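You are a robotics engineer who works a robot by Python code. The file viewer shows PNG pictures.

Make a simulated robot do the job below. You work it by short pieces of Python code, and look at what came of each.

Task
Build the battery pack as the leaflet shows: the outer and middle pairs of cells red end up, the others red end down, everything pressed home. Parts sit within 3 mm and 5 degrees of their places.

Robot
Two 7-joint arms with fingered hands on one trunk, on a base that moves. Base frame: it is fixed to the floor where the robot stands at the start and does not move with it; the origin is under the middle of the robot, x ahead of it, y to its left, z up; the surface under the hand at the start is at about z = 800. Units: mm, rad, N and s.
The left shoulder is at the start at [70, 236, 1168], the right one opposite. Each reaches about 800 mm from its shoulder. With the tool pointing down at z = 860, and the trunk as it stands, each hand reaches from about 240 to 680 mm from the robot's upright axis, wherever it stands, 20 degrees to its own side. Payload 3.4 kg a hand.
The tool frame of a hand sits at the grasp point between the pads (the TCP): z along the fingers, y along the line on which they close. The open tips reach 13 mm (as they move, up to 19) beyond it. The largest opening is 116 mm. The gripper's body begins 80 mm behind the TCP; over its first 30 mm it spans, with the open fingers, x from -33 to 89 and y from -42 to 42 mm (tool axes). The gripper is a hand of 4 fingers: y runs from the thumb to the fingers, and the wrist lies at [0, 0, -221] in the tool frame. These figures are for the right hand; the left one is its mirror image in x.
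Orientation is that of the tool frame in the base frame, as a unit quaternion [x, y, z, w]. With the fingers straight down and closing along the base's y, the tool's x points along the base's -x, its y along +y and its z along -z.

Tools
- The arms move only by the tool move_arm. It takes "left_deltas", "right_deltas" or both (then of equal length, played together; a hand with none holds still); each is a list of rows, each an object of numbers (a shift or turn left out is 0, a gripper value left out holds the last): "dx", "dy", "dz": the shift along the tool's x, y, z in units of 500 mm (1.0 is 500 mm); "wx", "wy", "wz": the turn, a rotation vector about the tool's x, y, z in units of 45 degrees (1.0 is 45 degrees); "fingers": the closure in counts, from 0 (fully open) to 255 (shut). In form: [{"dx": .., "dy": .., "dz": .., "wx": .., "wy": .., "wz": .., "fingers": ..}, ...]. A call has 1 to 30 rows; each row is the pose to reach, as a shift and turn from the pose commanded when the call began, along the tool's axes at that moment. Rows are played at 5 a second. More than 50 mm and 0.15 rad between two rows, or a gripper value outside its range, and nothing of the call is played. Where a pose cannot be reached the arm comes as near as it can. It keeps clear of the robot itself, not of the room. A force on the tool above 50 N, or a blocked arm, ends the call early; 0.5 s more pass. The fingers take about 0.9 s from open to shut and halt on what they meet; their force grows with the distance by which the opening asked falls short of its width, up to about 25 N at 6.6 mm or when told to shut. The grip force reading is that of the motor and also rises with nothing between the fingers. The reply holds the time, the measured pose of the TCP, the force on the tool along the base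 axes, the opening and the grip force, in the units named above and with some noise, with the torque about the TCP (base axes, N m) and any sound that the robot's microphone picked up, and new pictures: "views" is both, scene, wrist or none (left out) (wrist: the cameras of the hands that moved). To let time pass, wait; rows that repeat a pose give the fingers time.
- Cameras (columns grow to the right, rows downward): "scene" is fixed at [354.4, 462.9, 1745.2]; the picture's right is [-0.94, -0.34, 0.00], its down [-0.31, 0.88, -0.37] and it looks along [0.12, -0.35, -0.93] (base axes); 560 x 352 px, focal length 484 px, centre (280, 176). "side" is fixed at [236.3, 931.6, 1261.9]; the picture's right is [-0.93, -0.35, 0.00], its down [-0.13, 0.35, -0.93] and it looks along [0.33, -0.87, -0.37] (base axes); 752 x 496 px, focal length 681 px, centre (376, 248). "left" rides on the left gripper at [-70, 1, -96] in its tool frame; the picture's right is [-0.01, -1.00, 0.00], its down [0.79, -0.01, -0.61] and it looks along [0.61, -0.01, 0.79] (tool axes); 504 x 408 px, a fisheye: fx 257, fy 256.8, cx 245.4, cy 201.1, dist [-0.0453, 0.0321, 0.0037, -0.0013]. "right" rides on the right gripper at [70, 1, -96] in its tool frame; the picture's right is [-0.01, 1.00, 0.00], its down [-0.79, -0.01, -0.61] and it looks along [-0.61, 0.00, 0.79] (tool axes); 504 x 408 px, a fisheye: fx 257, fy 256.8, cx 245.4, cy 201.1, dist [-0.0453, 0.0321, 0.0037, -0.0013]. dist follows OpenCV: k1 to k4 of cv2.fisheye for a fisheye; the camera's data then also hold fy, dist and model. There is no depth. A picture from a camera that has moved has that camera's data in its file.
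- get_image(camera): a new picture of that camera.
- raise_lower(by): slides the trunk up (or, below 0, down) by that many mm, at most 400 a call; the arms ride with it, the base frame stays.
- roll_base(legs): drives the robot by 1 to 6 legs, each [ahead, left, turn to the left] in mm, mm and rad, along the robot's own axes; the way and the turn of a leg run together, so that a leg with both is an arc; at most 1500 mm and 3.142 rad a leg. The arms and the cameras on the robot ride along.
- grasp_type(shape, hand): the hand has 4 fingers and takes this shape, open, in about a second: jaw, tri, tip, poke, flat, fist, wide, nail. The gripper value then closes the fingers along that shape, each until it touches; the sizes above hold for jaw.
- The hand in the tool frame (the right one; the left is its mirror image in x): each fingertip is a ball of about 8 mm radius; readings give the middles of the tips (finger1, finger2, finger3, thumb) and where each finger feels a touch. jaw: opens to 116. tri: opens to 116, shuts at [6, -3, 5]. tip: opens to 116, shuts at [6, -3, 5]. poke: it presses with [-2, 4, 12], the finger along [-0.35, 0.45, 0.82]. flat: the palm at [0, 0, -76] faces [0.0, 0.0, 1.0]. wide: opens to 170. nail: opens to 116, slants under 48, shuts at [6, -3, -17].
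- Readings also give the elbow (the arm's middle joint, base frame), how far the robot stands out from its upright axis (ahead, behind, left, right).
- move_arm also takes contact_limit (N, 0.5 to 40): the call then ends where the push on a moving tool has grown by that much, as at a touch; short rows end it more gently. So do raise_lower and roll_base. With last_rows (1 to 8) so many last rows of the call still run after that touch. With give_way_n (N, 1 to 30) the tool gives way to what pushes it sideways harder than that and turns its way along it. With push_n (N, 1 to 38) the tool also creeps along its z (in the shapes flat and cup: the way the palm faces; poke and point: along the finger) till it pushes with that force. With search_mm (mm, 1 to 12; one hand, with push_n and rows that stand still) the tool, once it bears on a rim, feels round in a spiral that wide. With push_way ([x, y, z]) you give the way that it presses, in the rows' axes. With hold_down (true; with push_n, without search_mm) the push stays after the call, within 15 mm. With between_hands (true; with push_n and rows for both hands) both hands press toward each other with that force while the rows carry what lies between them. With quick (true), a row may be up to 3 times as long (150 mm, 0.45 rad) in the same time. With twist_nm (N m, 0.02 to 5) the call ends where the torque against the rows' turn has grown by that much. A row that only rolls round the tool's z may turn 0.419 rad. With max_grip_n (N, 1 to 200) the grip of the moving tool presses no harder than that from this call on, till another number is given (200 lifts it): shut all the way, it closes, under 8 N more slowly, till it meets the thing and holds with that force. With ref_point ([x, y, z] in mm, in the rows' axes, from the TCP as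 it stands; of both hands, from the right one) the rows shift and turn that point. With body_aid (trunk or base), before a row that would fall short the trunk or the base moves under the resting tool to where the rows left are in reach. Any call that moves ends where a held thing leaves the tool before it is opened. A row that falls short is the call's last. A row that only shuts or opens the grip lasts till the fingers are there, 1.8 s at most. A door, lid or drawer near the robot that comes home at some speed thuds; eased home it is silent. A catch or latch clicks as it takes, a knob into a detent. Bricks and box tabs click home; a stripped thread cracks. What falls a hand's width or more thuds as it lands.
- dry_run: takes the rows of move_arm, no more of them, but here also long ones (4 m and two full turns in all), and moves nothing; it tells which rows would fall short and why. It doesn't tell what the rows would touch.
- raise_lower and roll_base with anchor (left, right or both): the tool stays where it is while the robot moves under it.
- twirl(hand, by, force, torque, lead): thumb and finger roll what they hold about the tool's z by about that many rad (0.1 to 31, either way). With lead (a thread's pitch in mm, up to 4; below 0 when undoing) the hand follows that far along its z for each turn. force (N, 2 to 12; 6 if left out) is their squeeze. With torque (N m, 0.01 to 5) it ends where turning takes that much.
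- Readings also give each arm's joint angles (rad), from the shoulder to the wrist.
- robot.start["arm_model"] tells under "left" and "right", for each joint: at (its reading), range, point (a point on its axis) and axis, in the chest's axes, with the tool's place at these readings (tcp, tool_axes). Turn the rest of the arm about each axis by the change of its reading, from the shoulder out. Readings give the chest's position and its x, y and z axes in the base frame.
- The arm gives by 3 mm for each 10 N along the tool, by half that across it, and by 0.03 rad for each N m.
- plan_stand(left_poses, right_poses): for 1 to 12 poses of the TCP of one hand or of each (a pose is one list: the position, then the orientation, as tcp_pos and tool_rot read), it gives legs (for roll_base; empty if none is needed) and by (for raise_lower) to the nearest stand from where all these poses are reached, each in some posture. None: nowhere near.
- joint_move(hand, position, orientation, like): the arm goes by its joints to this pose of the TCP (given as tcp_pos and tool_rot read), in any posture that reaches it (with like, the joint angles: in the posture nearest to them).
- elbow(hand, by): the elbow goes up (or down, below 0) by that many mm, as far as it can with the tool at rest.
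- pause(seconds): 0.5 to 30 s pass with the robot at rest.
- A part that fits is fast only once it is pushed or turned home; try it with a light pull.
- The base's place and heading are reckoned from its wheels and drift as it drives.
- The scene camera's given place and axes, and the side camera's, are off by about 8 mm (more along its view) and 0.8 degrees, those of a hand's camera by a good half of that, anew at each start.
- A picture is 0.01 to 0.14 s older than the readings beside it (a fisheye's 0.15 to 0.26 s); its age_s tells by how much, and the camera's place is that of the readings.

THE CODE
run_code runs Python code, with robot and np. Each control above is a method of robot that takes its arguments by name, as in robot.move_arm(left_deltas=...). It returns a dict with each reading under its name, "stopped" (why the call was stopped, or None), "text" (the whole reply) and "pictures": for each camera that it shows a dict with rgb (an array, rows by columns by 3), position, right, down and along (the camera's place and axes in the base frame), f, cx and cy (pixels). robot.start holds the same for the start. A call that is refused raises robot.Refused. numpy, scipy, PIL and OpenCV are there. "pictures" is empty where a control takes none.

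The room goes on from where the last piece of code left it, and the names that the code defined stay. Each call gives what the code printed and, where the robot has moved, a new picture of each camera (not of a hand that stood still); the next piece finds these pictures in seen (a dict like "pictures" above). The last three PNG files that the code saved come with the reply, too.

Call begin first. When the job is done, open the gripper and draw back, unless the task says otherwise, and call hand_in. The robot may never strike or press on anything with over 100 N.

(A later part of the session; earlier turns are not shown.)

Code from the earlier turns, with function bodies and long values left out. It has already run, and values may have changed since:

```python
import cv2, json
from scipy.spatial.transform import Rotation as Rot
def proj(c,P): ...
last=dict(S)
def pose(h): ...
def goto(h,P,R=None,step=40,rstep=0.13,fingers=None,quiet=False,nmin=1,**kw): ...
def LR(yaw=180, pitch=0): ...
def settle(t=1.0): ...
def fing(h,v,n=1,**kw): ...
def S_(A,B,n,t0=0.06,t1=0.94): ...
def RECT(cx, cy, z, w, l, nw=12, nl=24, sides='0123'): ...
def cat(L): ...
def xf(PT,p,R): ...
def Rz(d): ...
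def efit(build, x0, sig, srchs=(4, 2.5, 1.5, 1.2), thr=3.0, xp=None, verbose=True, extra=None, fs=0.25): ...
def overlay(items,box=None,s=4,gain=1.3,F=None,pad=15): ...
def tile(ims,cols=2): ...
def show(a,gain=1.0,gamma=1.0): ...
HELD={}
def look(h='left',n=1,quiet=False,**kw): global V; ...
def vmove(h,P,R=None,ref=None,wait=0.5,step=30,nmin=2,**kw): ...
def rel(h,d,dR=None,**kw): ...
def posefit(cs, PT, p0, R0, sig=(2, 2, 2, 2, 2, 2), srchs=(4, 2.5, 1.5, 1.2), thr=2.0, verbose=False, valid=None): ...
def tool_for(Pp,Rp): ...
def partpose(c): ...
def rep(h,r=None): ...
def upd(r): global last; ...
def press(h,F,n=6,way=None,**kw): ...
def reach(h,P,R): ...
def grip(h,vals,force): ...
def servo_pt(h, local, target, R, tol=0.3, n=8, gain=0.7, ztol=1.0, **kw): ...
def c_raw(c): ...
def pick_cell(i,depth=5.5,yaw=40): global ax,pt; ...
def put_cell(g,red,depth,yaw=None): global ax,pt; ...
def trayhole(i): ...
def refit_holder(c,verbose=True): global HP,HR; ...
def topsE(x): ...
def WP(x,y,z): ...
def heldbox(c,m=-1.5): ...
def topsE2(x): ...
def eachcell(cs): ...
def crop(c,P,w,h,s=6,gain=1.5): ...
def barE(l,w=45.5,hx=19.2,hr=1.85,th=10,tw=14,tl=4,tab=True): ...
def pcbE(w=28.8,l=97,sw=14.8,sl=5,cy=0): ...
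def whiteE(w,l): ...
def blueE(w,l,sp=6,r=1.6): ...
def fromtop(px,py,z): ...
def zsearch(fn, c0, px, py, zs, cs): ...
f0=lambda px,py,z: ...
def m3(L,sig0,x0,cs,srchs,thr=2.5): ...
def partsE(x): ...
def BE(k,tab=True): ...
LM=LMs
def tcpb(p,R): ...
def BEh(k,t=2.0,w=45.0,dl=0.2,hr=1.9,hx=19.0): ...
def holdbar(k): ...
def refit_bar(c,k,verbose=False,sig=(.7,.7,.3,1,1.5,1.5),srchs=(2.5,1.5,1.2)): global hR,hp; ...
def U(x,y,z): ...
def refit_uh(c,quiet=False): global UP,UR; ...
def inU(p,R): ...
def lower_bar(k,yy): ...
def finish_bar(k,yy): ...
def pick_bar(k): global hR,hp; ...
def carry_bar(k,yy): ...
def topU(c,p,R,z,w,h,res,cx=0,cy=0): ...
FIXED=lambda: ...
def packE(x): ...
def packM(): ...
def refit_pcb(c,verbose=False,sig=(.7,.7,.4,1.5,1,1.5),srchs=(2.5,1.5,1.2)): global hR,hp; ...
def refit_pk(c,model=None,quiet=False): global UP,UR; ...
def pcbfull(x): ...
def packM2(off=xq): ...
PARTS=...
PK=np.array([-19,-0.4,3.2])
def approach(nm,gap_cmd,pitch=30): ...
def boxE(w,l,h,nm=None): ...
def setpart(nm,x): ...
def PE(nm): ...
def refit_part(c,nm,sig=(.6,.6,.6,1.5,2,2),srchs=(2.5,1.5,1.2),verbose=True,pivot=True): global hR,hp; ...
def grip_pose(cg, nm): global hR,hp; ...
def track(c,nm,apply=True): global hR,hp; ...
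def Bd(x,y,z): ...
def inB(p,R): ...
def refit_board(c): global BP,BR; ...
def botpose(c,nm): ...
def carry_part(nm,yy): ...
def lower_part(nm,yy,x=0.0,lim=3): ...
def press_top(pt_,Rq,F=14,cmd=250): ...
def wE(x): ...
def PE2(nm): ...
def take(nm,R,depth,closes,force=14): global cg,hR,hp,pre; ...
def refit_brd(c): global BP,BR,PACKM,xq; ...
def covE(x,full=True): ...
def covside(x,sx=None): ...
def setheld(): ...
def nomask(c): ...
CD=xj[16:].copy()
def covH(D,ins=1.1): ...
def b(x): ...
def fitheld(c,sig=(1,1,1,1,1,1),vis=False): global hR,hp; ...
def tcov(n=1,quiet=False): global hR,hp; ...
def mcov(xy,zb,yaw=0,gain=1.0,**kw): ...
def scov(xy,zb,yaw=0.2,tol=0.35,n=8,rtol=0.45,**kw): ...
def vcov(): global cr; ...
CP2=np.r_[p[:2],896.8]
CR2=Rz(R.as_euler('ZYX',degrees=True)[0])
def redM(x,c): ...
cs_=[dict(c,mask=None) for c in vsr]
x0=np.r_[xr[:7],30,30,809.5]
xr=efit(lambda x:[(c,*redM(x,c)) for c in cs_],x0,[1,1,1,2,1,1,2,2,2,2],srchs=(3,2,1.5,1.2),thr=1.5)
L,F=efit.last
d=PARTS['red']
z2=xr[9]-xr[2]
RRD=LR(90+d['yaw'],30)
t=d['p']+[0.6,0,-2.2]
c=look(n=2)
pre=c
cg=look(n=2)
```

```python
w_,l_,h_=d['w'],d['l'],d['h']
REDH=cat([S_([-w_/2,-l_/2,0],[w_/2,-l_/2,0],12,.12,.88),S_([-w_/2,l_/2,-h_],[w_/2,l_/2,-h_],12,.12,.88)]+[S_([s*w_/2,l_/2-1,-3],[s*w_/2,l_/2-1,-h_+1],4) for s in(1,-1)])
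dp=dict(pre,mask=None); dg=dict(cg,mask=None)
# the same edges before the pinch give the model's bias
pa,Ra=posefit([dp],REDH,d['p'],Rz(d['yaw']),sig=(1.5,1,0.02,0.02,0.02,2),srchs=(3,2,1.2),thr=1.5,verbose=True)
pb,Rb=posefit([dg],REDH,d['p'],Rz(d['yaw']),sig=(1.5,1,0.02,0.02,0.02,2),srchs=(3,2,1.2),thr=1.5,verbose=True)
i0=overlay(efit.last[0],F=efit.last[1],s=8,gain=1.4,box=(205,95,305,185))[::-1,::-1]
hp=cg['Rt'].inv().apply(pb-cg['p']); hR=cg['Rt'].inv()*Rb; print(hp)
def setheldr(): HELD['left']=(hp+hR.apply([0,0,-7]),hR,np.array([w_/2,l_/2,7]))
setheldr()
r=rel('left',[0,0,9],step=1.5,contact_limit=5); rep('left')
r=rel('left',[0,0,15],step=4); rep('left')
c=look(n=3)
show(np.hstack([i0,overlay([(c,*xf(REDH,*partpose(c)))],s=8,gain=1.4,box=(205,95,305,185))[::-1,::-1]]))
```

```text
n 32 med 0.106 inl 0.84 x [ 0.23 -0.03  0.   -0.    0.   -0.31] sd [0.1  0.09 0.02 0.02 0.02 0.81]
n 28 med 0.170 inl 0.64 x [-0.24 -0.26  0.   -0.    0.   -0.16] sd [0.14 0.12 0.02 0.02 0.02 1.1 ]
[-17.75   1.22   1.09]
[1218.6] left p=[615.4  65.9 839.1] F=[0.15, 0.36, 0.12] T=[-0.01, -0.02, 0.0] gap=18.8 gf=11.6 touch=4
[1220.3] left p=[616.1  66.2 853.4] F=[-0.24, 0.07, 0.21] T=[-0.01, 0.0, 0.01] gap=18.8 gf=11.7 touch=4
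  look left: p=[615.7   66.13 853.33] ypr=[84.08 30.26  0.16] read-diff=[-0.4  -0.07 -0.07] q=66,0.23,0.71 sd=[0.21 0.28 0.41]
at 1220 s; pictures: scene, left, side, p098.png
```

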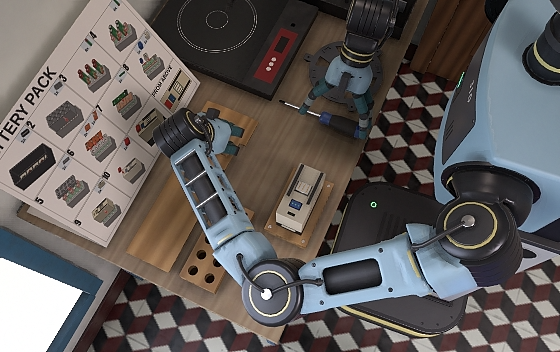

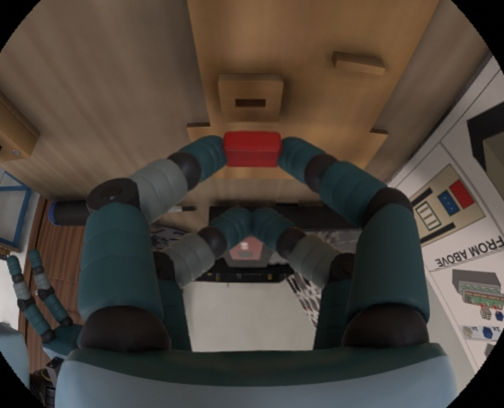

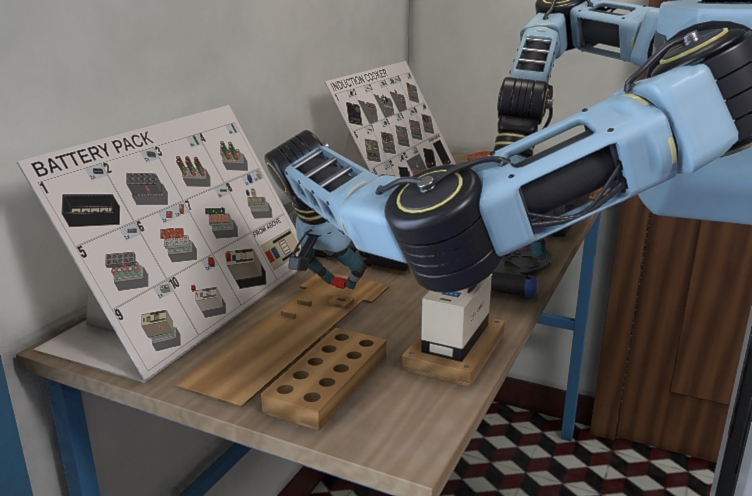

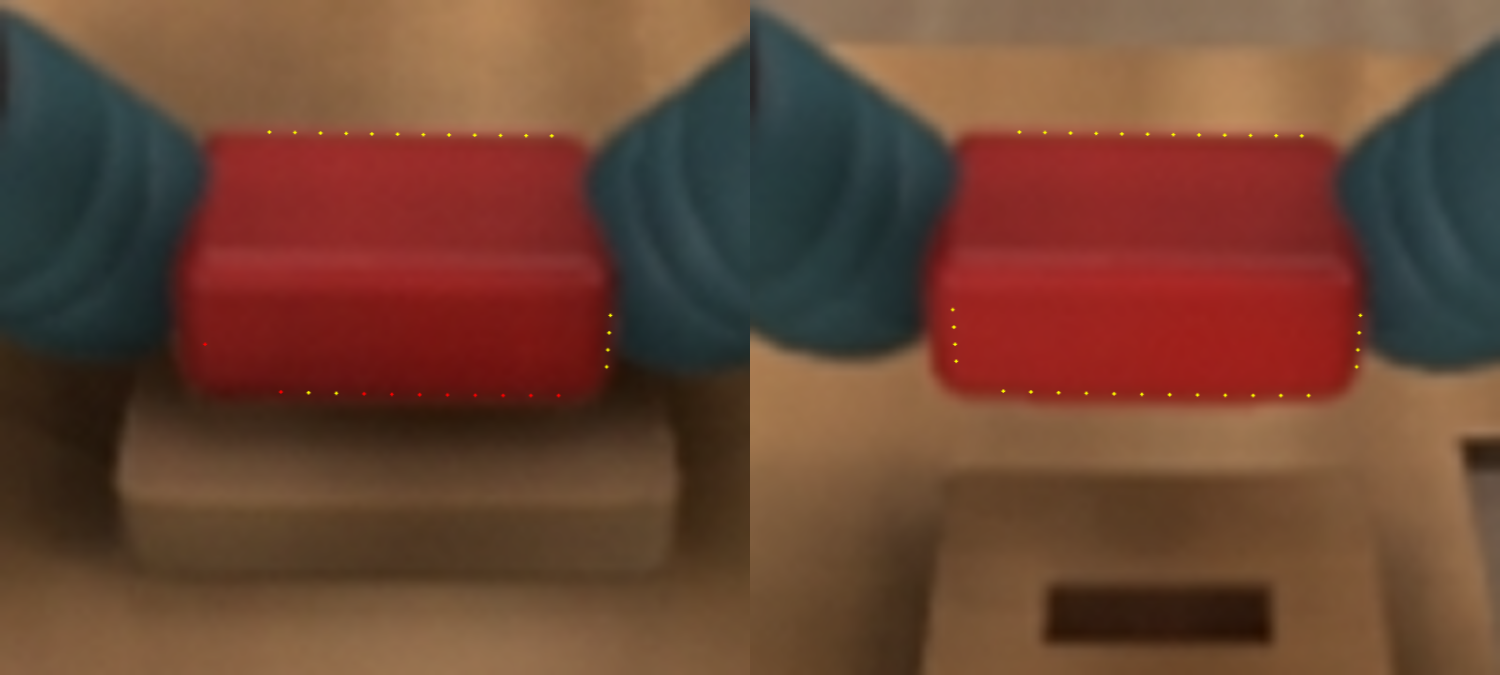

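```python
def redH(w,h=8.03,l=14.94):
    return cat([S_([-11,-l/2,0],[11,-l/2,0],12,.12,.88),S_([-11,l/2,-h],[11,l/2,-h],12,.12,.88)]+[S_([s*w/2,l/2-1,-2.5],[s*w/2,l/2-1,-h+1],6) for s in(1,-1)])
cu=c; du=dict(cu,mask=None)
for nm_,dd,pp,RR_ in(('pre',dp,d['p'],Rz(d['yaw'])),('grip',dg,d['p'],Rz(d['yaw'])),('up',du,*partpose(cu))):
    x=efit(lambda x:[(dd,*xf(redH(x[3],x[4]),pp+RR_.apply([x[0],x[1],0]),Rz(x[2])*RR_))],[0,0,0,23.5,8.3],[1.5,1,2,2,1],(3,2,1.2),1.5)
    if nm_=='grip': xg=x
    if nm_=='up': xu=x
i0=overlay(efit.last[0],F=efit.last[1],s=8,gain=1.4,box=(205,95,305,185))[::-1,::-1]
P0=np.r_[d['p'][:2],810.1]
def b(x):
    R=Rz(d['yaw']+x[6])
    return [(du,*xf(cat([RECT(x[0],x[1],0,x[2],x[3],8,3),RECT(x[4],x[5],0,29.6,29.9,8,8)]),P0,R))]
xs=efit(b,[0,0,14.6,5.7,0,0,0],[2,2,2,2,1,1,1],(3,2,1.2),1.5)
show(np.hstack([i0,overlay(efit.last[0],F=efit.last[1],s=8,gain=1.6,box=(205,50,305,140))[::-1,::-1]]))
```

```text
n 35 med 0.111 inl 0.94 x [ 0.28 -0.09 -0.6  24.01  8.27] sd [0.1  0.13 0.92 0.14 0.13]
n 33 med 0.057 inl 0.94 x [ 0.64 -0.33  0.63 23.6   8.58] sd [0.11 0.11 0.84 0.16 0.13]
n 36 med 0.066 inl 0.92 x [ 0.68 -0.03  0.6  23.69  8.85] sd [0.1  0.11 0.82 0.15 0.12]
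n 52 med 0.112 inl 0.73 x [ 0.13 -0.29 15.15  6.04  0.18 -0.06  0.32] sd [0.1  0.09 0.19 0.17 0.1  0.1  0.41]
at 1220 s; pictures: p099.png
```

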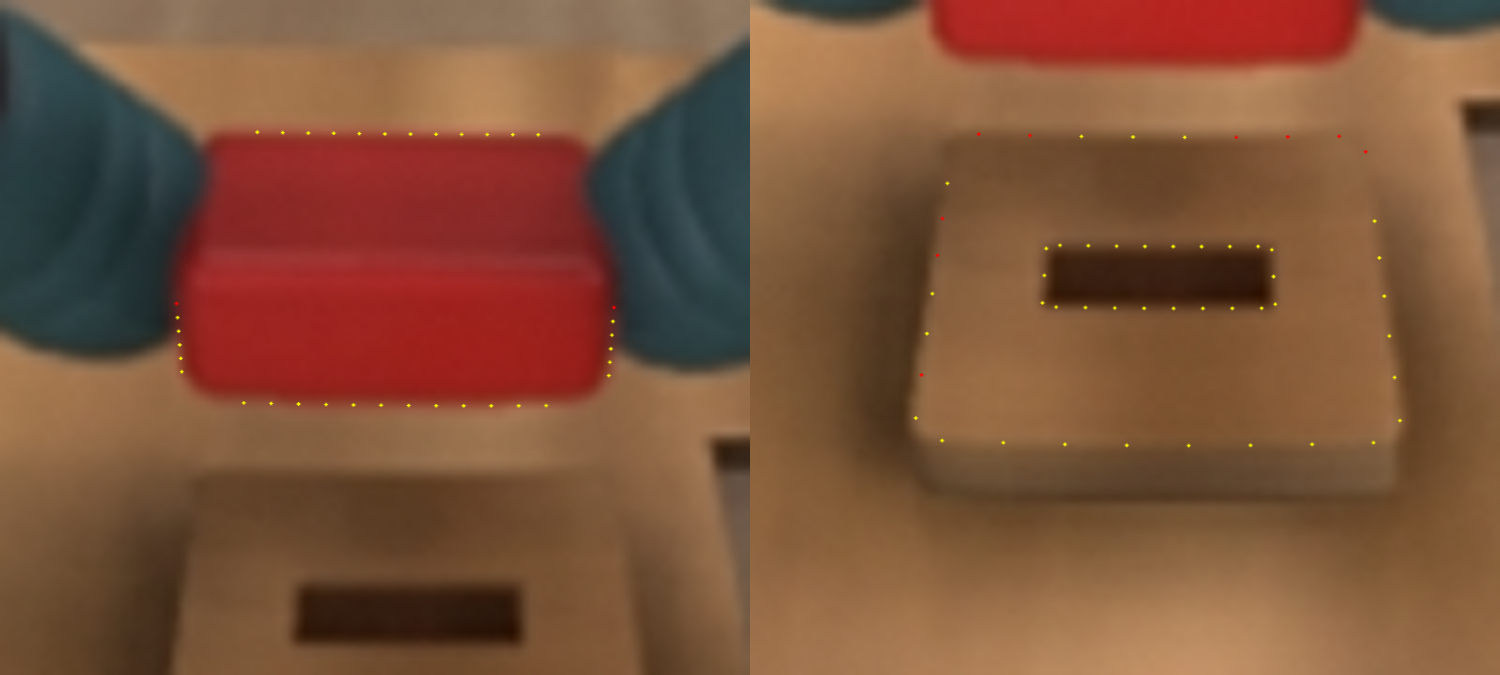

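```python
hp=hp+hR.apply([0.66,-0.1,0]); hR=Rz(0)*hR
RW,RH=23.7,8.75
REDH=redH(RW,RH)
def setheldr(): HELD['left']=(hp+hR.apply([0,0,-7]),hR,np.array([12,8,7]))
setheldr()
def trackr(c,apply=True):
    global hp,hR
    ci=nomask(c); piv=np.array([-19,0,3.5])
    def b(x):
        Q=xf(REDH,hp,hR); R=Rot.from_rotvec(np.radians(x[3:6]))
        return [(ci,R.apply(Q[0]-piv)+piv+x[:3],R.apply(Q[1]))]
    x=efit(b,np.zeros(6),[.1,.7,.1,1,2,1],(2.5,1.5,1.2),1.5)
    if apply:
        R=Rot.from_rotvec(np.radians(x[3:6])); hp=R.apply(hp-piv)+piv+x[:3]; hR=R*hR; setheldr()
trackr(cu,False)
SL=lambda x,y,z:CP2+CR2.apply([x,CD[8]+y,z])
def inS(p,R): return CR2.inv().apply(p-SL(0,0,0)),(CR2.inv()*R).as_euler('ZYX',degrees=True)
p,R=pose('left'); goto('left',[p[0],p[1]+12,890],R,step=12,quiet=True); goto('left',[p[0]-40,p[1]+30,965],R,step=20,quiet=True)
P_,R_=tool_for(SL(0,0,50),CR2); print(P_,reach('left',P_,R_),reach('left',*tool_for(SL(0,0,8),CR2)))
goto('left',P_,R_,step=25,quiet=True); settle(0.5); c=look(n=2); trackr(c,False); print(inS(*partpose(c)))
show(overlay(c['fit'][0],F=c['fit'][1],s=3,box=(60,0,450,260),gain=1.2)[::-1,::-1])
```

```text
n 36 med 0.100 inl 0.92 x [-0.07 -0.01  0.03 -0.17  0.46 -0.27] sd [0.06 0.09 0.09 0.89 0.67 0.58]
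[422.04 185.33 956.67] ok ok
  look left: p=[423.53 186.74 958.11] ypr=[84.68 30.18  0.65] read-diff=[-0.37  0.34 -0.09] q=235,0.13,0.90 sd=[0.13 0.18 0.17]
n 32 med 0.120 inl 0.97 x [-0.09 -0.02  0.04 -0.06  1.14 -0.32] sd [0.06 0.1  0.09 0.89 0.72 0.6 ]
(array([ 1.46,  1.55, 51.45]), array([-0.64,  0.35,  0.01]))
at 1226 s; pictures: scene, left, side, p100.png
```

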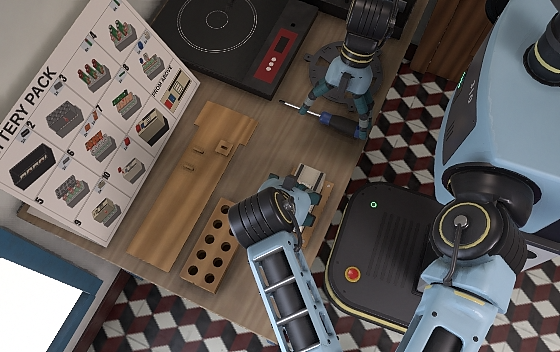

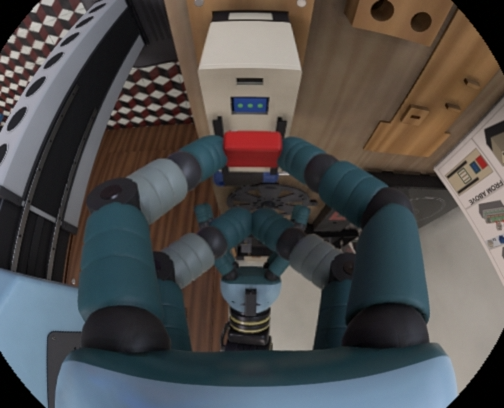

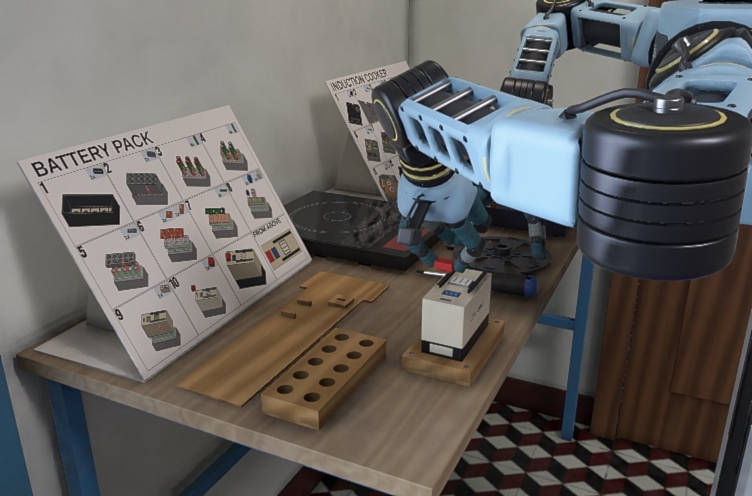

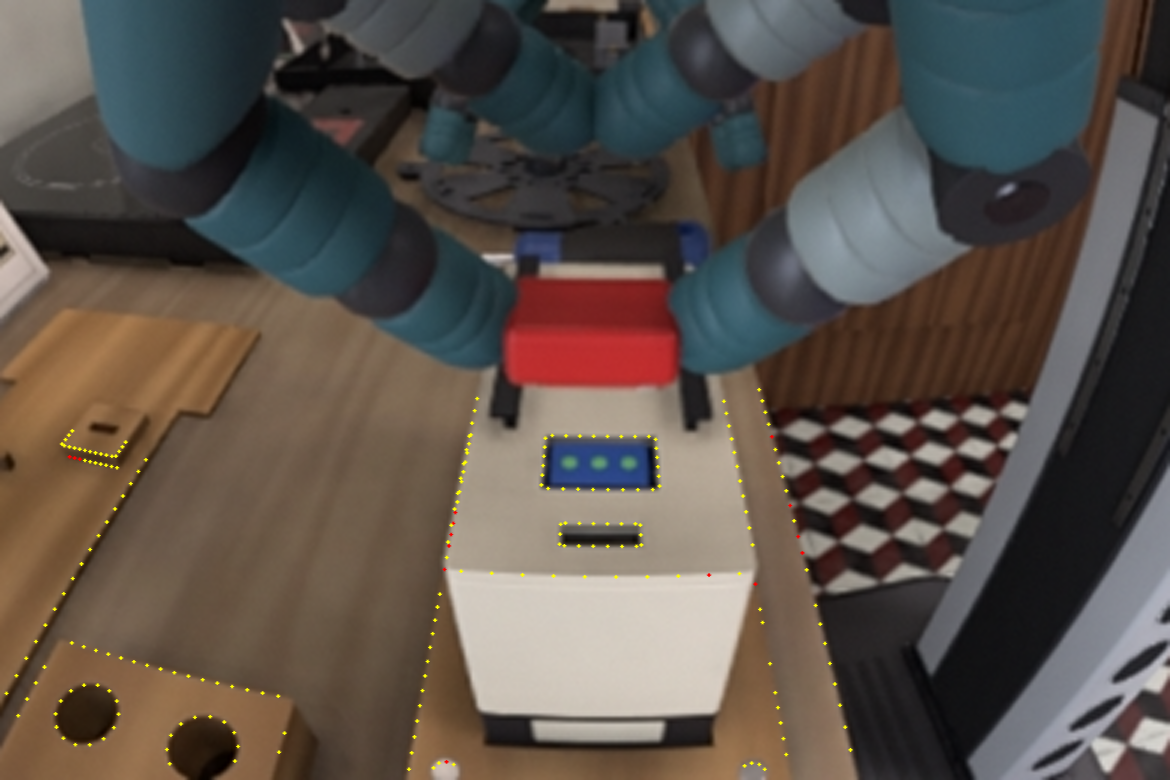

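```python
P_,R_=tool_for(SL(0,0,32),CR2); vmove('left',P_,R_,step=6,contact_limit=2); c=look(quiet=True); print(inS(*partpose(c)))
P_,R_=tool_for(SL(0,0,22),CR2); vmove('left',P_,R_,step=3,contact_limit=2); c=look(n=3); trackr(c,False); print(inS(*partpose(c)))
cr=look('right',n=4,use=FIXED())
STEM=cat([RECT(0,0,-15,13,4,6,2),RECT(0,0,-10,24,16,8,6,'3'),RECT(0,0,0,24,16,8,6,'13')])
a=overlay([(cr,*xf(STEM,*partpose(c)))],s=12,gain=1.5,pad=20)[::-1,::-1]
b=overlay(c['fit'][0]+[(c,*xf(REDH,*partpose(c)))],s=6,box=(180,70,325,185),gain=1.2)[::-1,::-1]
show(tile([a,b]))
```

```text
(array([ 0.65,  0.34, 31.08]), array([0.36, 0.07, 0.09]))
  look left: p=[420.98 185.77 929.5 ] ypr=[84.89 30.62  0.06] read-diff=[0.08 0.27 0.1 ] q=194,0.11,0.94 sd=[0.14 0.13 0.13]
n 32 med 0.088 inl 0.94 x [ 0.   -0.01 -0.   -0.08  0.58 -0.44] sd [0.06 0.1  0.09 0.89 0.69 0.61]
(array([-1.03,  0.27, 22.73]), array([-0.14, -0.16, -0.42]))
  look right: p=[402.45 -27.76 890.24] ypr=[ 84.98 -25.11  -0.24] read-diff=[-4.75  1.24 -0.36] q=368,0.16,0.84 sd=[0.28 0.29 0.4 ]
at 1229 s; pictures: scene, left, side, p101.png
```

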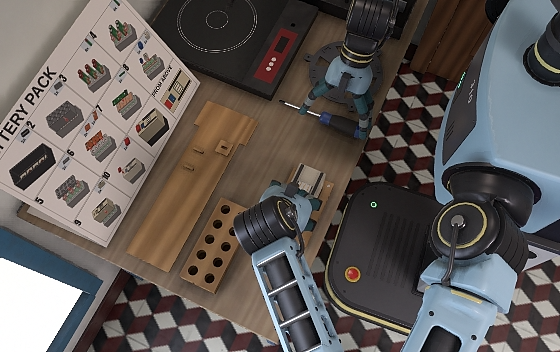

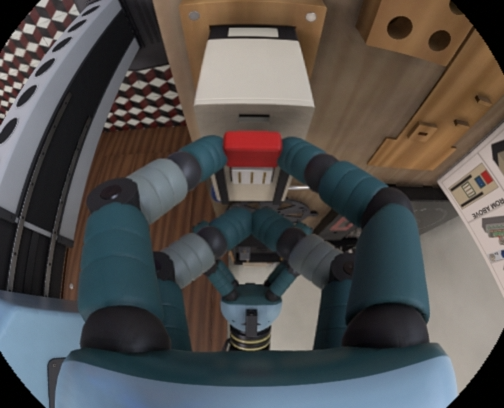

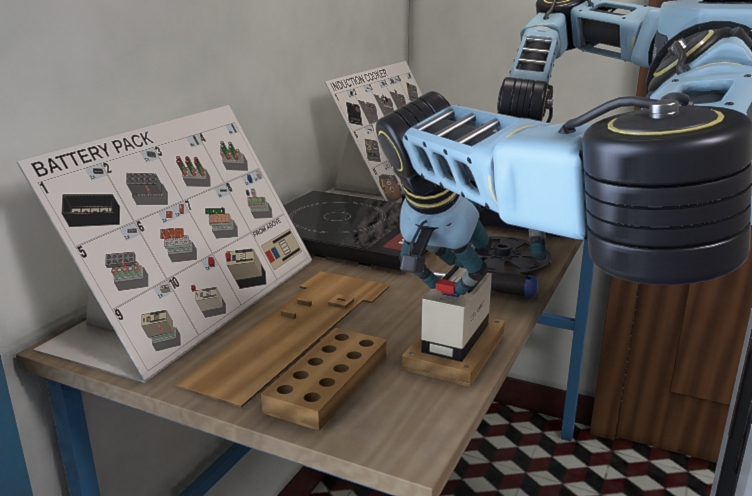

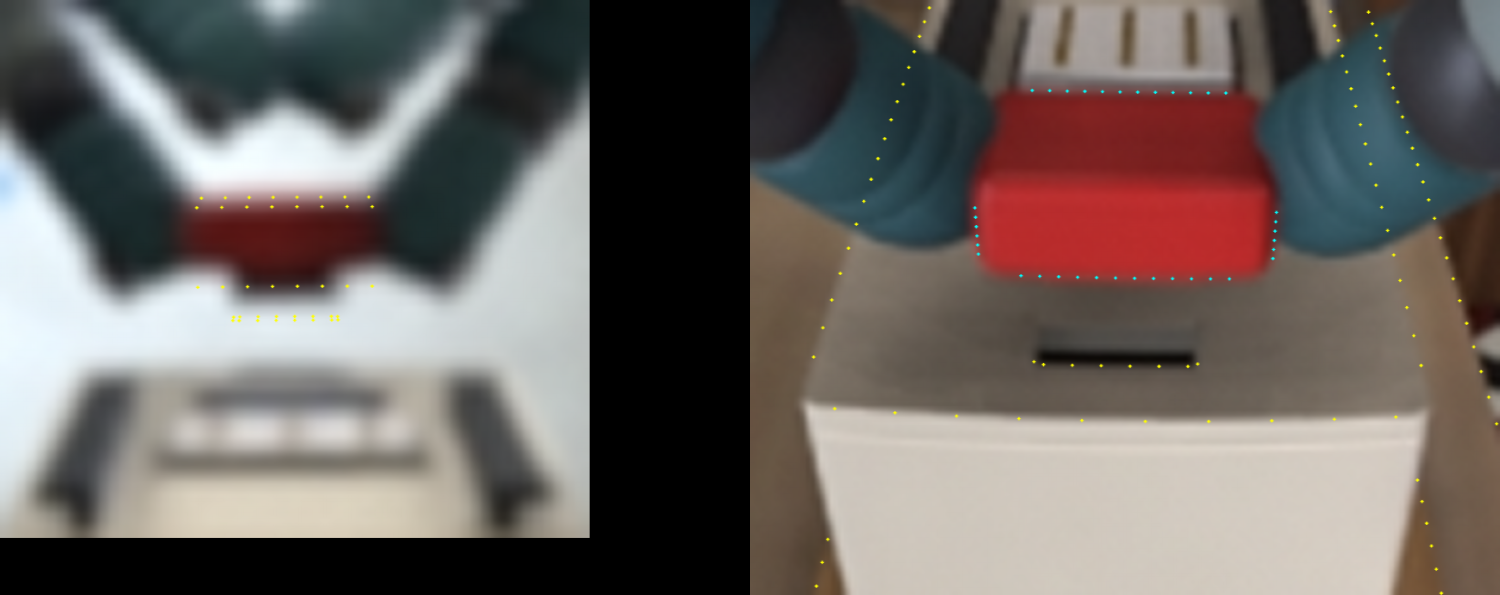

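```python
bl=hp+hR.apply([0,0,-14.5])
P_,R_=tool_for(SL(0,0,17),CR2)
servo_pt('left',bl,SL(0,0,2.3),R_,tol=0.3,n=12,ztol=0.8,gain=0.65,contact_limit=2)
def stem(c):
    p,R=partpose(c); return inS(p+R.apply([0,0,-14.5]),R)
print('before',stem(V))
r=rel('left',[0,0,-6],step=0.6,contact_limit=2.5); rep('left'); c=look(n=3)
print('after',stem(c)); trackr(c,False)
def vlatch(c):
    cr=look('right',n=4,use=FIXED(),quiet=True)
    a=overlay([(cr,*xf(STEM,*partpose(c)))],s=12,gain=1.5,pad=20)[::-1,::-1]
    b=overlay([(c,*xf(RECT(0,CD[8],0,CD[9],CD[10],6,3),CP2,CR2)),(c,*xf(REDH,*partpose(c)))],s=8,box=(200,95,305,180),gain=1.3)[::-1,::-1]
    show(tile([a,b]))
vlatch(c)
```

```text
servo 1 err [0.12 0.1  0.32] [-0.2   0.38  0.16] q 206 0.13 0.89
before (array([-0.11, -0.11,  1.98]), array([-0.16, -0.36,  0.24]))
[1232.8] left p=[421.2 185.6 920.7] F=[0.2, -0.1, 0.6] T=[0.01, 0.03, 0.01] gap=18.9 gf=12.2 touch=4
   >> stopped in row 8 (left hand): the force on the tool changed by as much as was asked; the commanded pose now lies on the row's line, as far along as the tool got
[1233.3] left p=[421.1 185.5 920.8] F=[0.12, 0.07, -0.06] T=[0.0, 0.0, 0.02] gap=18.9 gf=12.2 touch=4
  look left: p=[421.68 185.63 920.53] ypr=[84.77 30.   -0.15] read-diff=[ 0.58  0.13 -0.27] q=206,0.12,0.88 sd=[0.16 0.13 0.13]
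after (array([-0.2 ,  0.35, -0.59]), array([-0.16, -0.34,  0.2 ]))
n 30 med 0.020 inl 0.90 x [ 0.05 -0.15 -0.02 -0.19 -0.53 -0.3 ] sd [0.06 0.11 0.09 0.89 0.63 0.6 ]
at 1233 s; pictures: scene, left, side, p102.png
```

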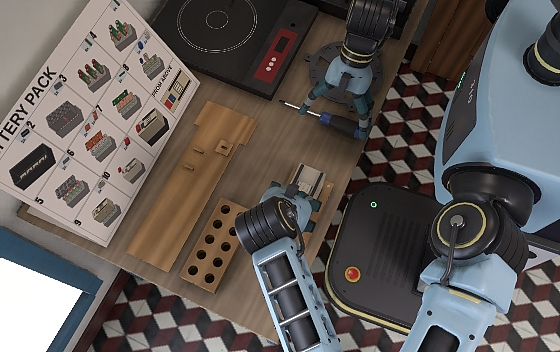

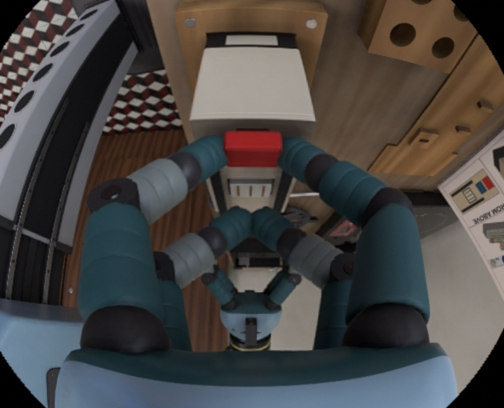

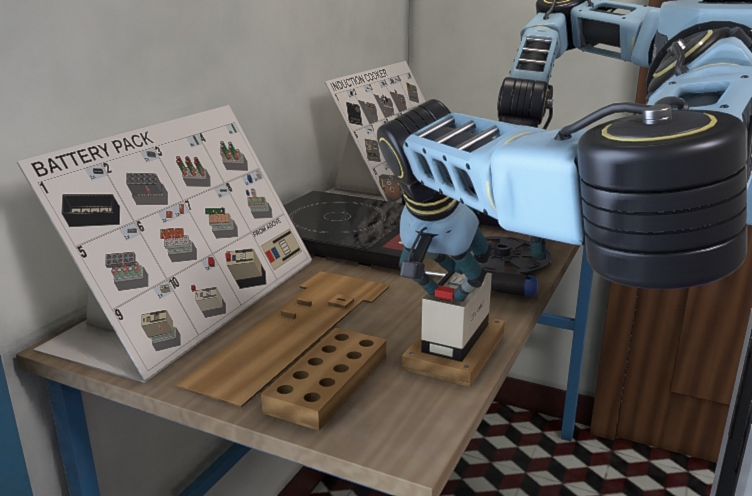

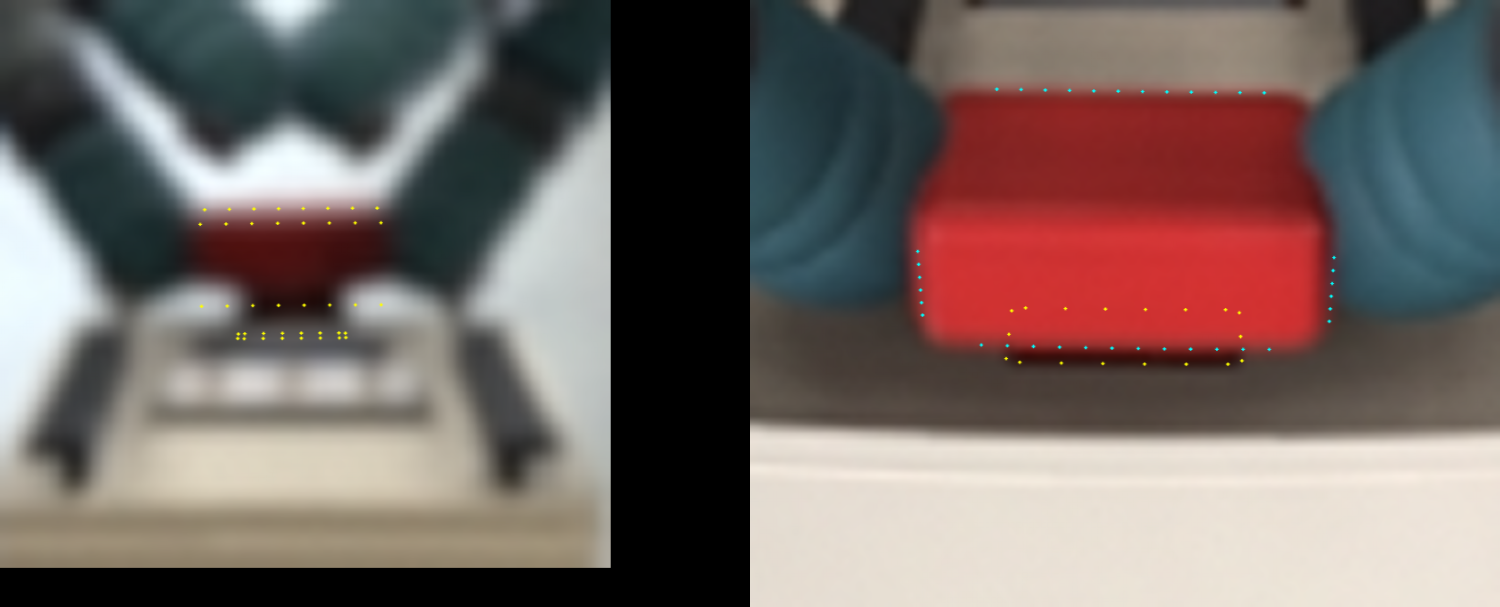

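```python
c8=look(n=10,quiet=True); print(stem(c8))
im=np.asarray(c8['rgb'],np.float32)
u=proj(c8,SL(0,2.8,0)); print(u)
x0_,y0_=int(u[0]),int(u[1])
cr_=im[y0_-8:y0_+12,x0_-30:x0_+30][::-1,::-1]
show(np.clip(cv2.resize(cr_,None,fx=22,fy=22,interpolation=cv2.INTER_CUBIC)*3.2,0,255))
for r_ in range(y0_-5,y0_+8): print(r_,im[r_,x0_-6:x0_+7].mean(0).round(0), im[r_,x0_-22:x0_-18].mean(0).round(0))
for yy,zz in((2.85,0),(2.1,0),(2.1,1),(2.1,-1),(2.85,0.0),(3.5,0)): print(yy,zz,proj(c8,SL(0,yy,zz)))
cr=look('right',n=10,use=FIXED(),quiet=True)
show(overlay([(cr,*xf(RECT(0,CD[8],0,44,0.1,12,1),CP2,CR2))],s=16,gain=1.5,pad=14)[::-1,::-1])
```

```text
(array([-0.19,  0.35, -0.59]), array([-0.16, -0.34,  0.21]))
[252.16 128.62]
123 [59. 50. 45.] [66. 58. 52.]
124 [57. 49. 43.] [62. 54. 48.]
125 [57. 48. 43.] [60. 52. 47.]
126 [57. 48. 43.] [58. 51. 46.]
127 [57. 47. 42.] [57. 50. 45.]
128 [47. 33. 29.] [57. 49. 44.]
129 [40. 15. 12.] [61. 46. 41.]
130 [62. 16. 14.] [79. 43. 40.]
131 [107.  34.  33.] [112.  44.  42.]
132 [136.  39.  38.] [138.  42.  41.]
133 [151.  39.  38.] [153.  39.  39.]
134 [156.  38.  38.] [158.  38.  38.]
135 [157.  38.  37.] [159.  38.  37.]
2.85 0 [252.17 128.55]
2.1 0 [252.13 129.59]
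2.1 1 [252.15 131.33]
2.1 -1 [252.12 127.87]
2.85 0.0 [252.17 128.55]
3.5 0 [252.19 127.64]
at 1233 s; pictures: p103.png, p104.png
```

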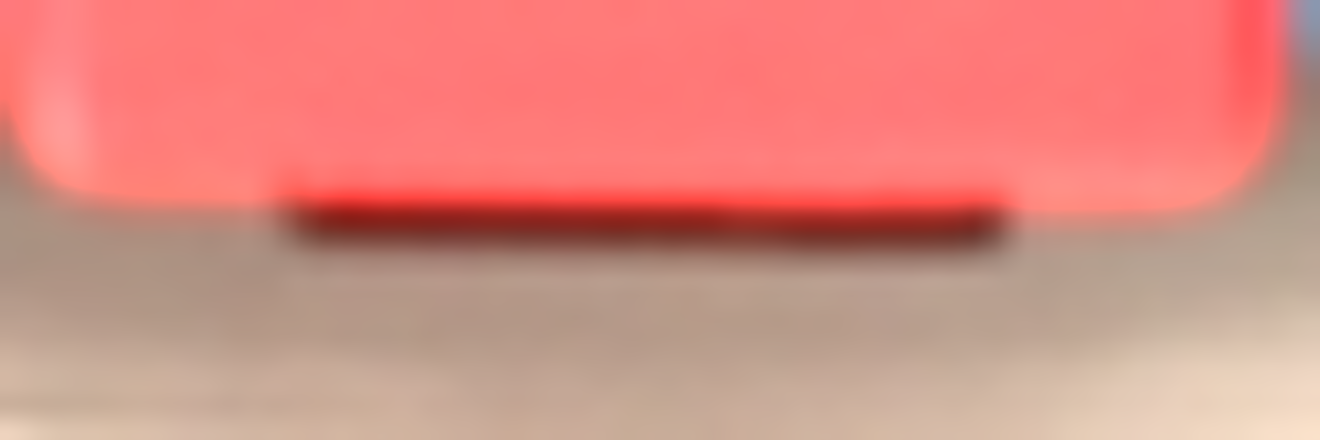

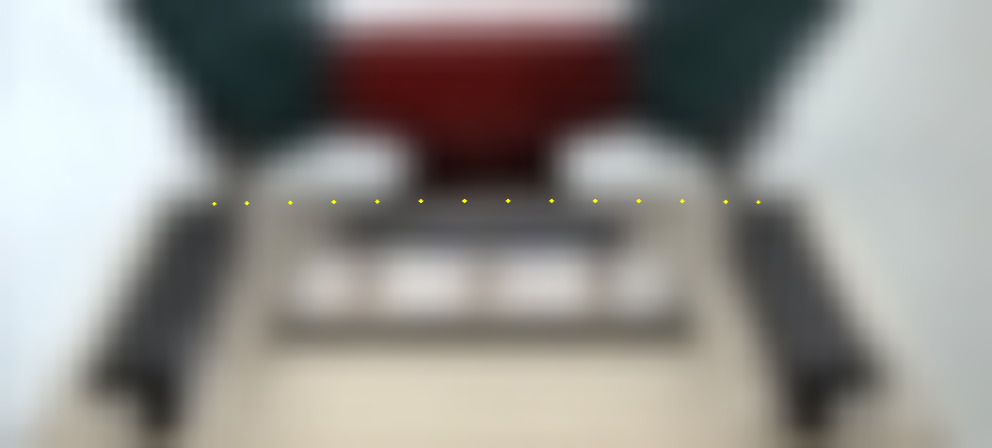

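```python
r=robot.pause(seconds=0.5); t=r['text']; print(t[:t.find('right')+0][:1500])
print([k for k in r if 'touch' in k or 'feel' in k])
r=press('left',3,6,way=[0,0,-1]); t=r['text']; print(t[:1800])
c=look(n=4); print(stem(c)); trackr(c,False)
```

```text
clock: 1233.8
left_tcp_pos: [421.1, 185.5, 920.8]
left_tool_rot: [-0.652, 0.713, -0.175, -0.19]
left_ft_force: [-1.0, 0.3, -0.2]
left_mean force: [-0.07, -0.31, -0.18]
left_torque: [-0.01, 0.01, 0.0]
left_finger_gap: 18.9
left_finger_force: 12.1
left_shape: jaw
left_fingertips: [[-18.8, 18.2, 3.9], [19.0, 5.8, 0.5], [18.7, -5.6, -0.4], [-17.9, -16.8, 5.2]]
left_touch: [[-19.0, 11.9, 4.4], -, -, [-18.2, -12.5, 3.7]]
left_joint angles: [0.798, 1.478, -0.977, 2.356, -1.344, 1.14, 0.67]
left_elbow: [209.9, 503.8, 1141.8]

['left_touch']
[1235.2] left p=[421.2 185.5 920.4] F=[-0.3, 0.56, 2.89] T=[-0.03, 0.04, 0.03] gap=18.9 gf=11.7 touch=4
clock: 1235.2
left_tcp_pos: [421.2, 185.5, 920.4]
left_tool_rot: [-0.652, 0.713, -0.174, -0.19]
left_ft_force: [0.1, 0.2, 3.0]
left_mean force: [-0.3, 0.56, 2.89]
left_torque: [-0.03, 0.04, 0.03]
left_finger_gap: 18.9
left_finger_force: 11.7
left_shape: jaw
left_fingertips: [[-18.8, 18.2, 3.9], [19.0, 5.8, 0.5], [18.7, -5.6, -0.4], [-17.9, -16.8, 5.2]]
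left_touch: [[-19.6, 12.8, 5.2], -, -, [-17.9, -12.2, 4.9]]
left_joint angles: [0.798, 1.475, -0.977, 2.354, -1.346, 1.143, 0.67]
left_elbow: [211.6, 506.3, 1142.8]
right_tcp_pos: [407.2, -29.1, 890.5]
right_tool_rot: [-0.659, 0.721, 0.144, 0.16]
right_ft_force: [0.2, -0.3, 0.2]
right_mean force: [-0.03, -0.33, -0.27]
right_torque: [0.04, 0.02, 0.0]
right_finger_gap: 115.9
right_finger_force: 0.0
right_shape: jaw
right_fingertips: [[18.7, 66.2, 4.7], [-19.0, 66.3, 5.6], [-18.9, -66.5, 4.8], [18.9, -66.1, 5.3]]
right_joint angles: [1.77, 0.773, -2.046, 2.388, -1.799, 0.808, 1.738]
right_elbow: [375.8, -408.2, 1192.9]
left joints allow a turn about the tool's z of: [3.665, -2.269]
trunk travel left (down, up): [-672.0, 268.0]
robot x, y, heading: [94.4, 1.2, 0.005]
stands out: [389.0, 263.0, 573.0, 479.0]
chest position: [96.0, -0.1, 1165.1]
chest axes: [[1.0, 0.0013, -0.0018], [-0.0013, 1.0, -0.0004], [0.0018, 0.0004, 1.0]]
  look left: p=[421.76 185.59 920.  ] ypr=[84.82 29.86 -0.02] read-diff=[ 0.56  0.09 -0.4 ] q=205,0.14,0.88 sd=[0.16 0.13 0.13]
(array([-0.17,  0.38, -1.08]), array([-0.17, -0.23,  0.35]))
n 30 med 0.029 inl 0.90 x [ 0.04 -0.19 -0.02 -0.17 -0.44 -0.35] sd [0.06 0.1  0.09 0.89 0.63 0.6 ]
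at 1235 s; pictures: scene, side
```

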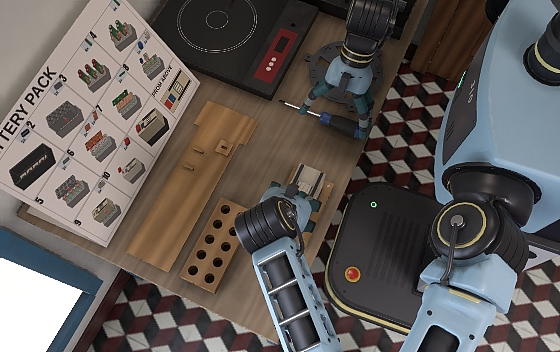

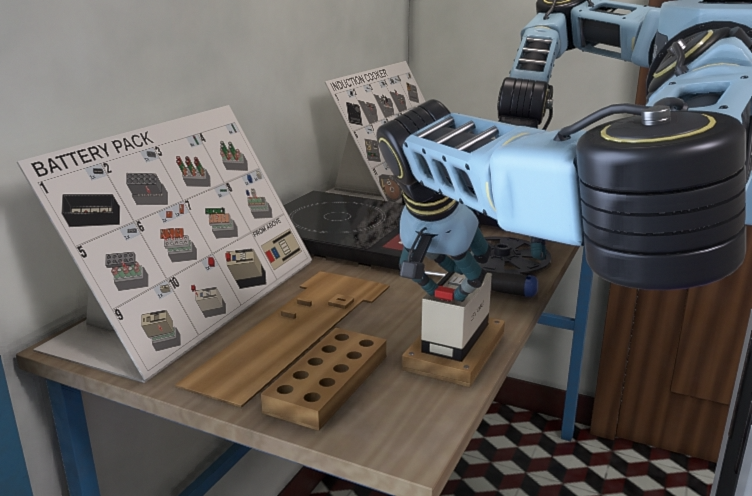

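```python
def touches(n=6):
    A=[];F=[]
    for i in range(n):
        r=upd(robot.pause(seconds=0.5)); t=r['left_touch']
        if isinstance(t,str): t=eval(t.replace('-,','None,'))
        A.append([t[0],t[3]]);F.append(r['left_mean force'])
    return np.mean(np.array(A,float),0).round(2),np.mean(F,0).round(2)
print(touches())
press('left',7,6,way=[0,0,-1]); print(touches())
c=look(n=4); print(stem(c)); trackr(c,False); vlatch(c)
```

```text
(array([[-18.9 ,  12.92,   5.95],
       [-18.28, -12.05,   3.6 ]]), array([-0.09, -0.21,  2.28]))
[1239.8] left p=[421.6 185.4 920.5] F=[-0.32, 0.26, 6.31] T=[0.1, 0.1, 0.0] gap=18.8 gf=11.9 touch=4
(array([[-20.07,  15.1 ,   7.2 ],
       [-18.73, -12.03,   4.7 ]]), array([ 0.02, -0.23,  7.8 ]))
  look left: p=[421.67 185.62 919.77] ypr=[84.91 29.79  0.09] read-diff=[ 0.07  0.12 -0.63] q=208,0.13,0.90 sd=[0.15 0.13 0.13]
(array([-0.3 ,  0.43, -1.29]), array([-0.13, -0.13,  0.41]))
n 32 med 0.100 inl 0.81 x [ 0.08 -0.25 -0.04  0.24  0.87  0.42] sd [0.06 0.1  0.09 0.9  0.71 0.64]
at 1243 s; pictures: scene, side, p105.png
```

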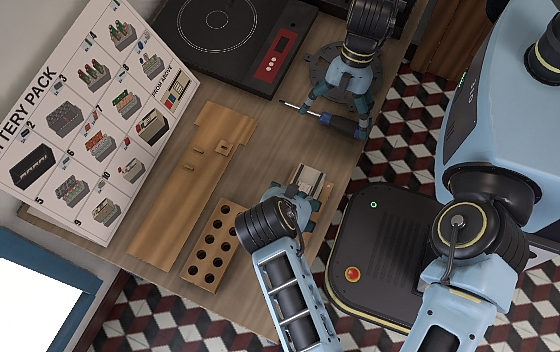

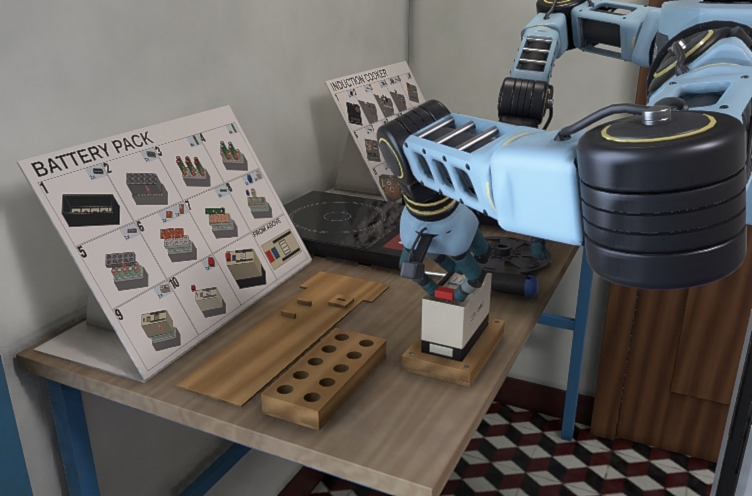

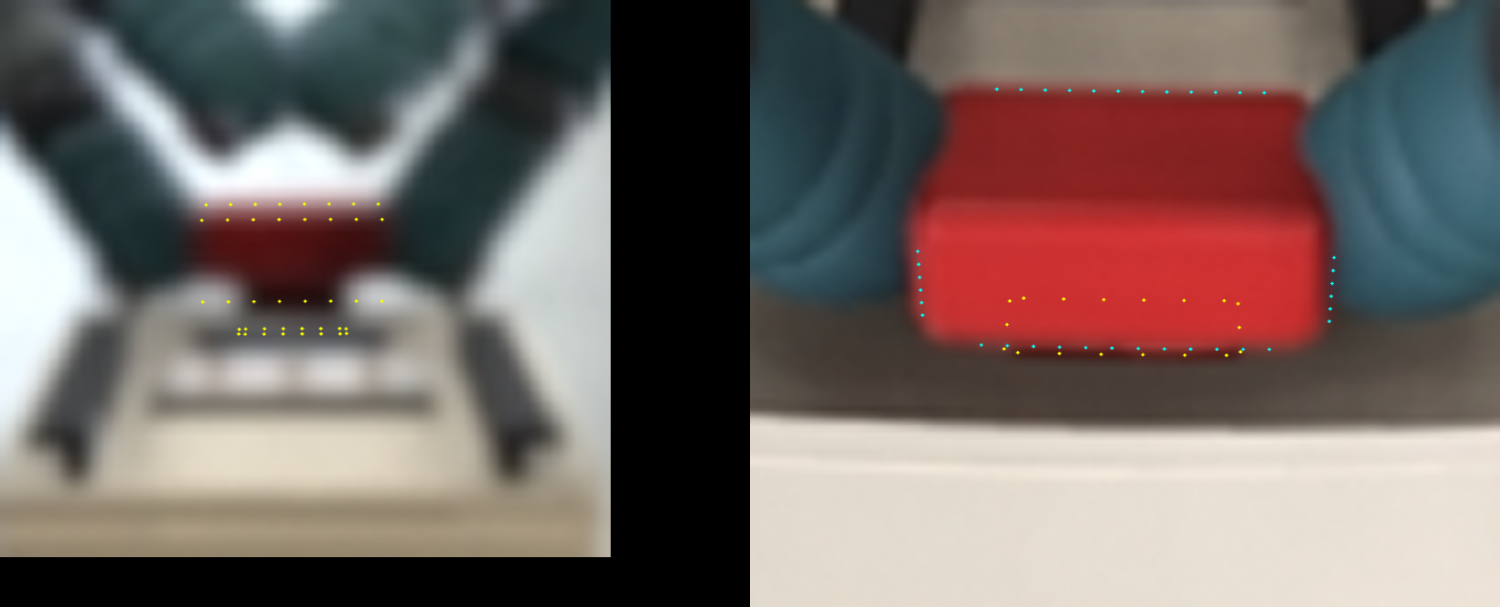

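```python
press('left',1.5,8,way=[0,0,-1]); c=look(n=2); print(stem(c))
grip('left',[240,240,240],5)
c=look(n=2); print(stem(c)); trackr(c,False)
for v in (216,211,207,203,199,196): 
    r=fing('left',v,1); print(v,r['left_finger_gap'],r['left_finger_force'],r['stopped'])
settle(0.5); rep('left')
c=look(n=4); vlatch(c)
```

```text
[1244.6] left p=[422.  185.5 920.8] F=[-0.25, 0.18, 2.82] T=[0.02, 0.07, -0.01] gap=19.5 gf=12.1 touch=4
  look left: p=[421.91 185.68 920.1 ] ypr=[84.82 29.91 -0.08] read-diff=[-0.09  0.18 -0.7 ] q=203,0.14,0.89 sd=[0.17 0.13 0.13]
(array([-0.01,  0.46, -1.  ]), array([-0.14, -0.28,  0.29]))
[1245.8] left p=[422.1 185.3 920.5] F=[0.36, -0.23, 2.38] T=[0.06, -0.01, -0.01] gap=20.5 gf=5.4 touch=4
  look left: p=[422.23 185.77 920.28] ypr=[84.82 29.93 -0.08] read-diff=[ 0.13  0.47 -0.22] q=206,0.14,0.92 sd=[0.15 0.13 0.13]
(array([ 0.3 ,  0.57, -0.83]), array([-0.14, -0.28,  0.27]))
n 30 med 0.042 inl 0.97 x [ 0.03 -0.19 -0.01 -0.1  -0.5  -0.17] sd [0.06 0.11 0.09 0.89 0.62 0.59]
216 21.5 5.0 None
211 21.5 4.7 None
207 22.3 0.1 None
203 24.6 0.0 None
199 25.4 0.1 None
196 26.9 0.0 None
[1250.0] left p=[422.3 184.8 920.4] F=[0.79, 0.2, 0.54] T=[-0.02, 0.02, -0.02] gap=26.4 gf=0.0 touch=4
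  look left: p=[422.5  185.36 920.13] ypr=[84.79 30.02 -0.08] read-diff=[ 0.2   0.56 -0.27] q=203,0.12,0.91 sd=[0.16 0.13 0.12]
at 1250 s; pictures: scene, left, side, p106.png
```

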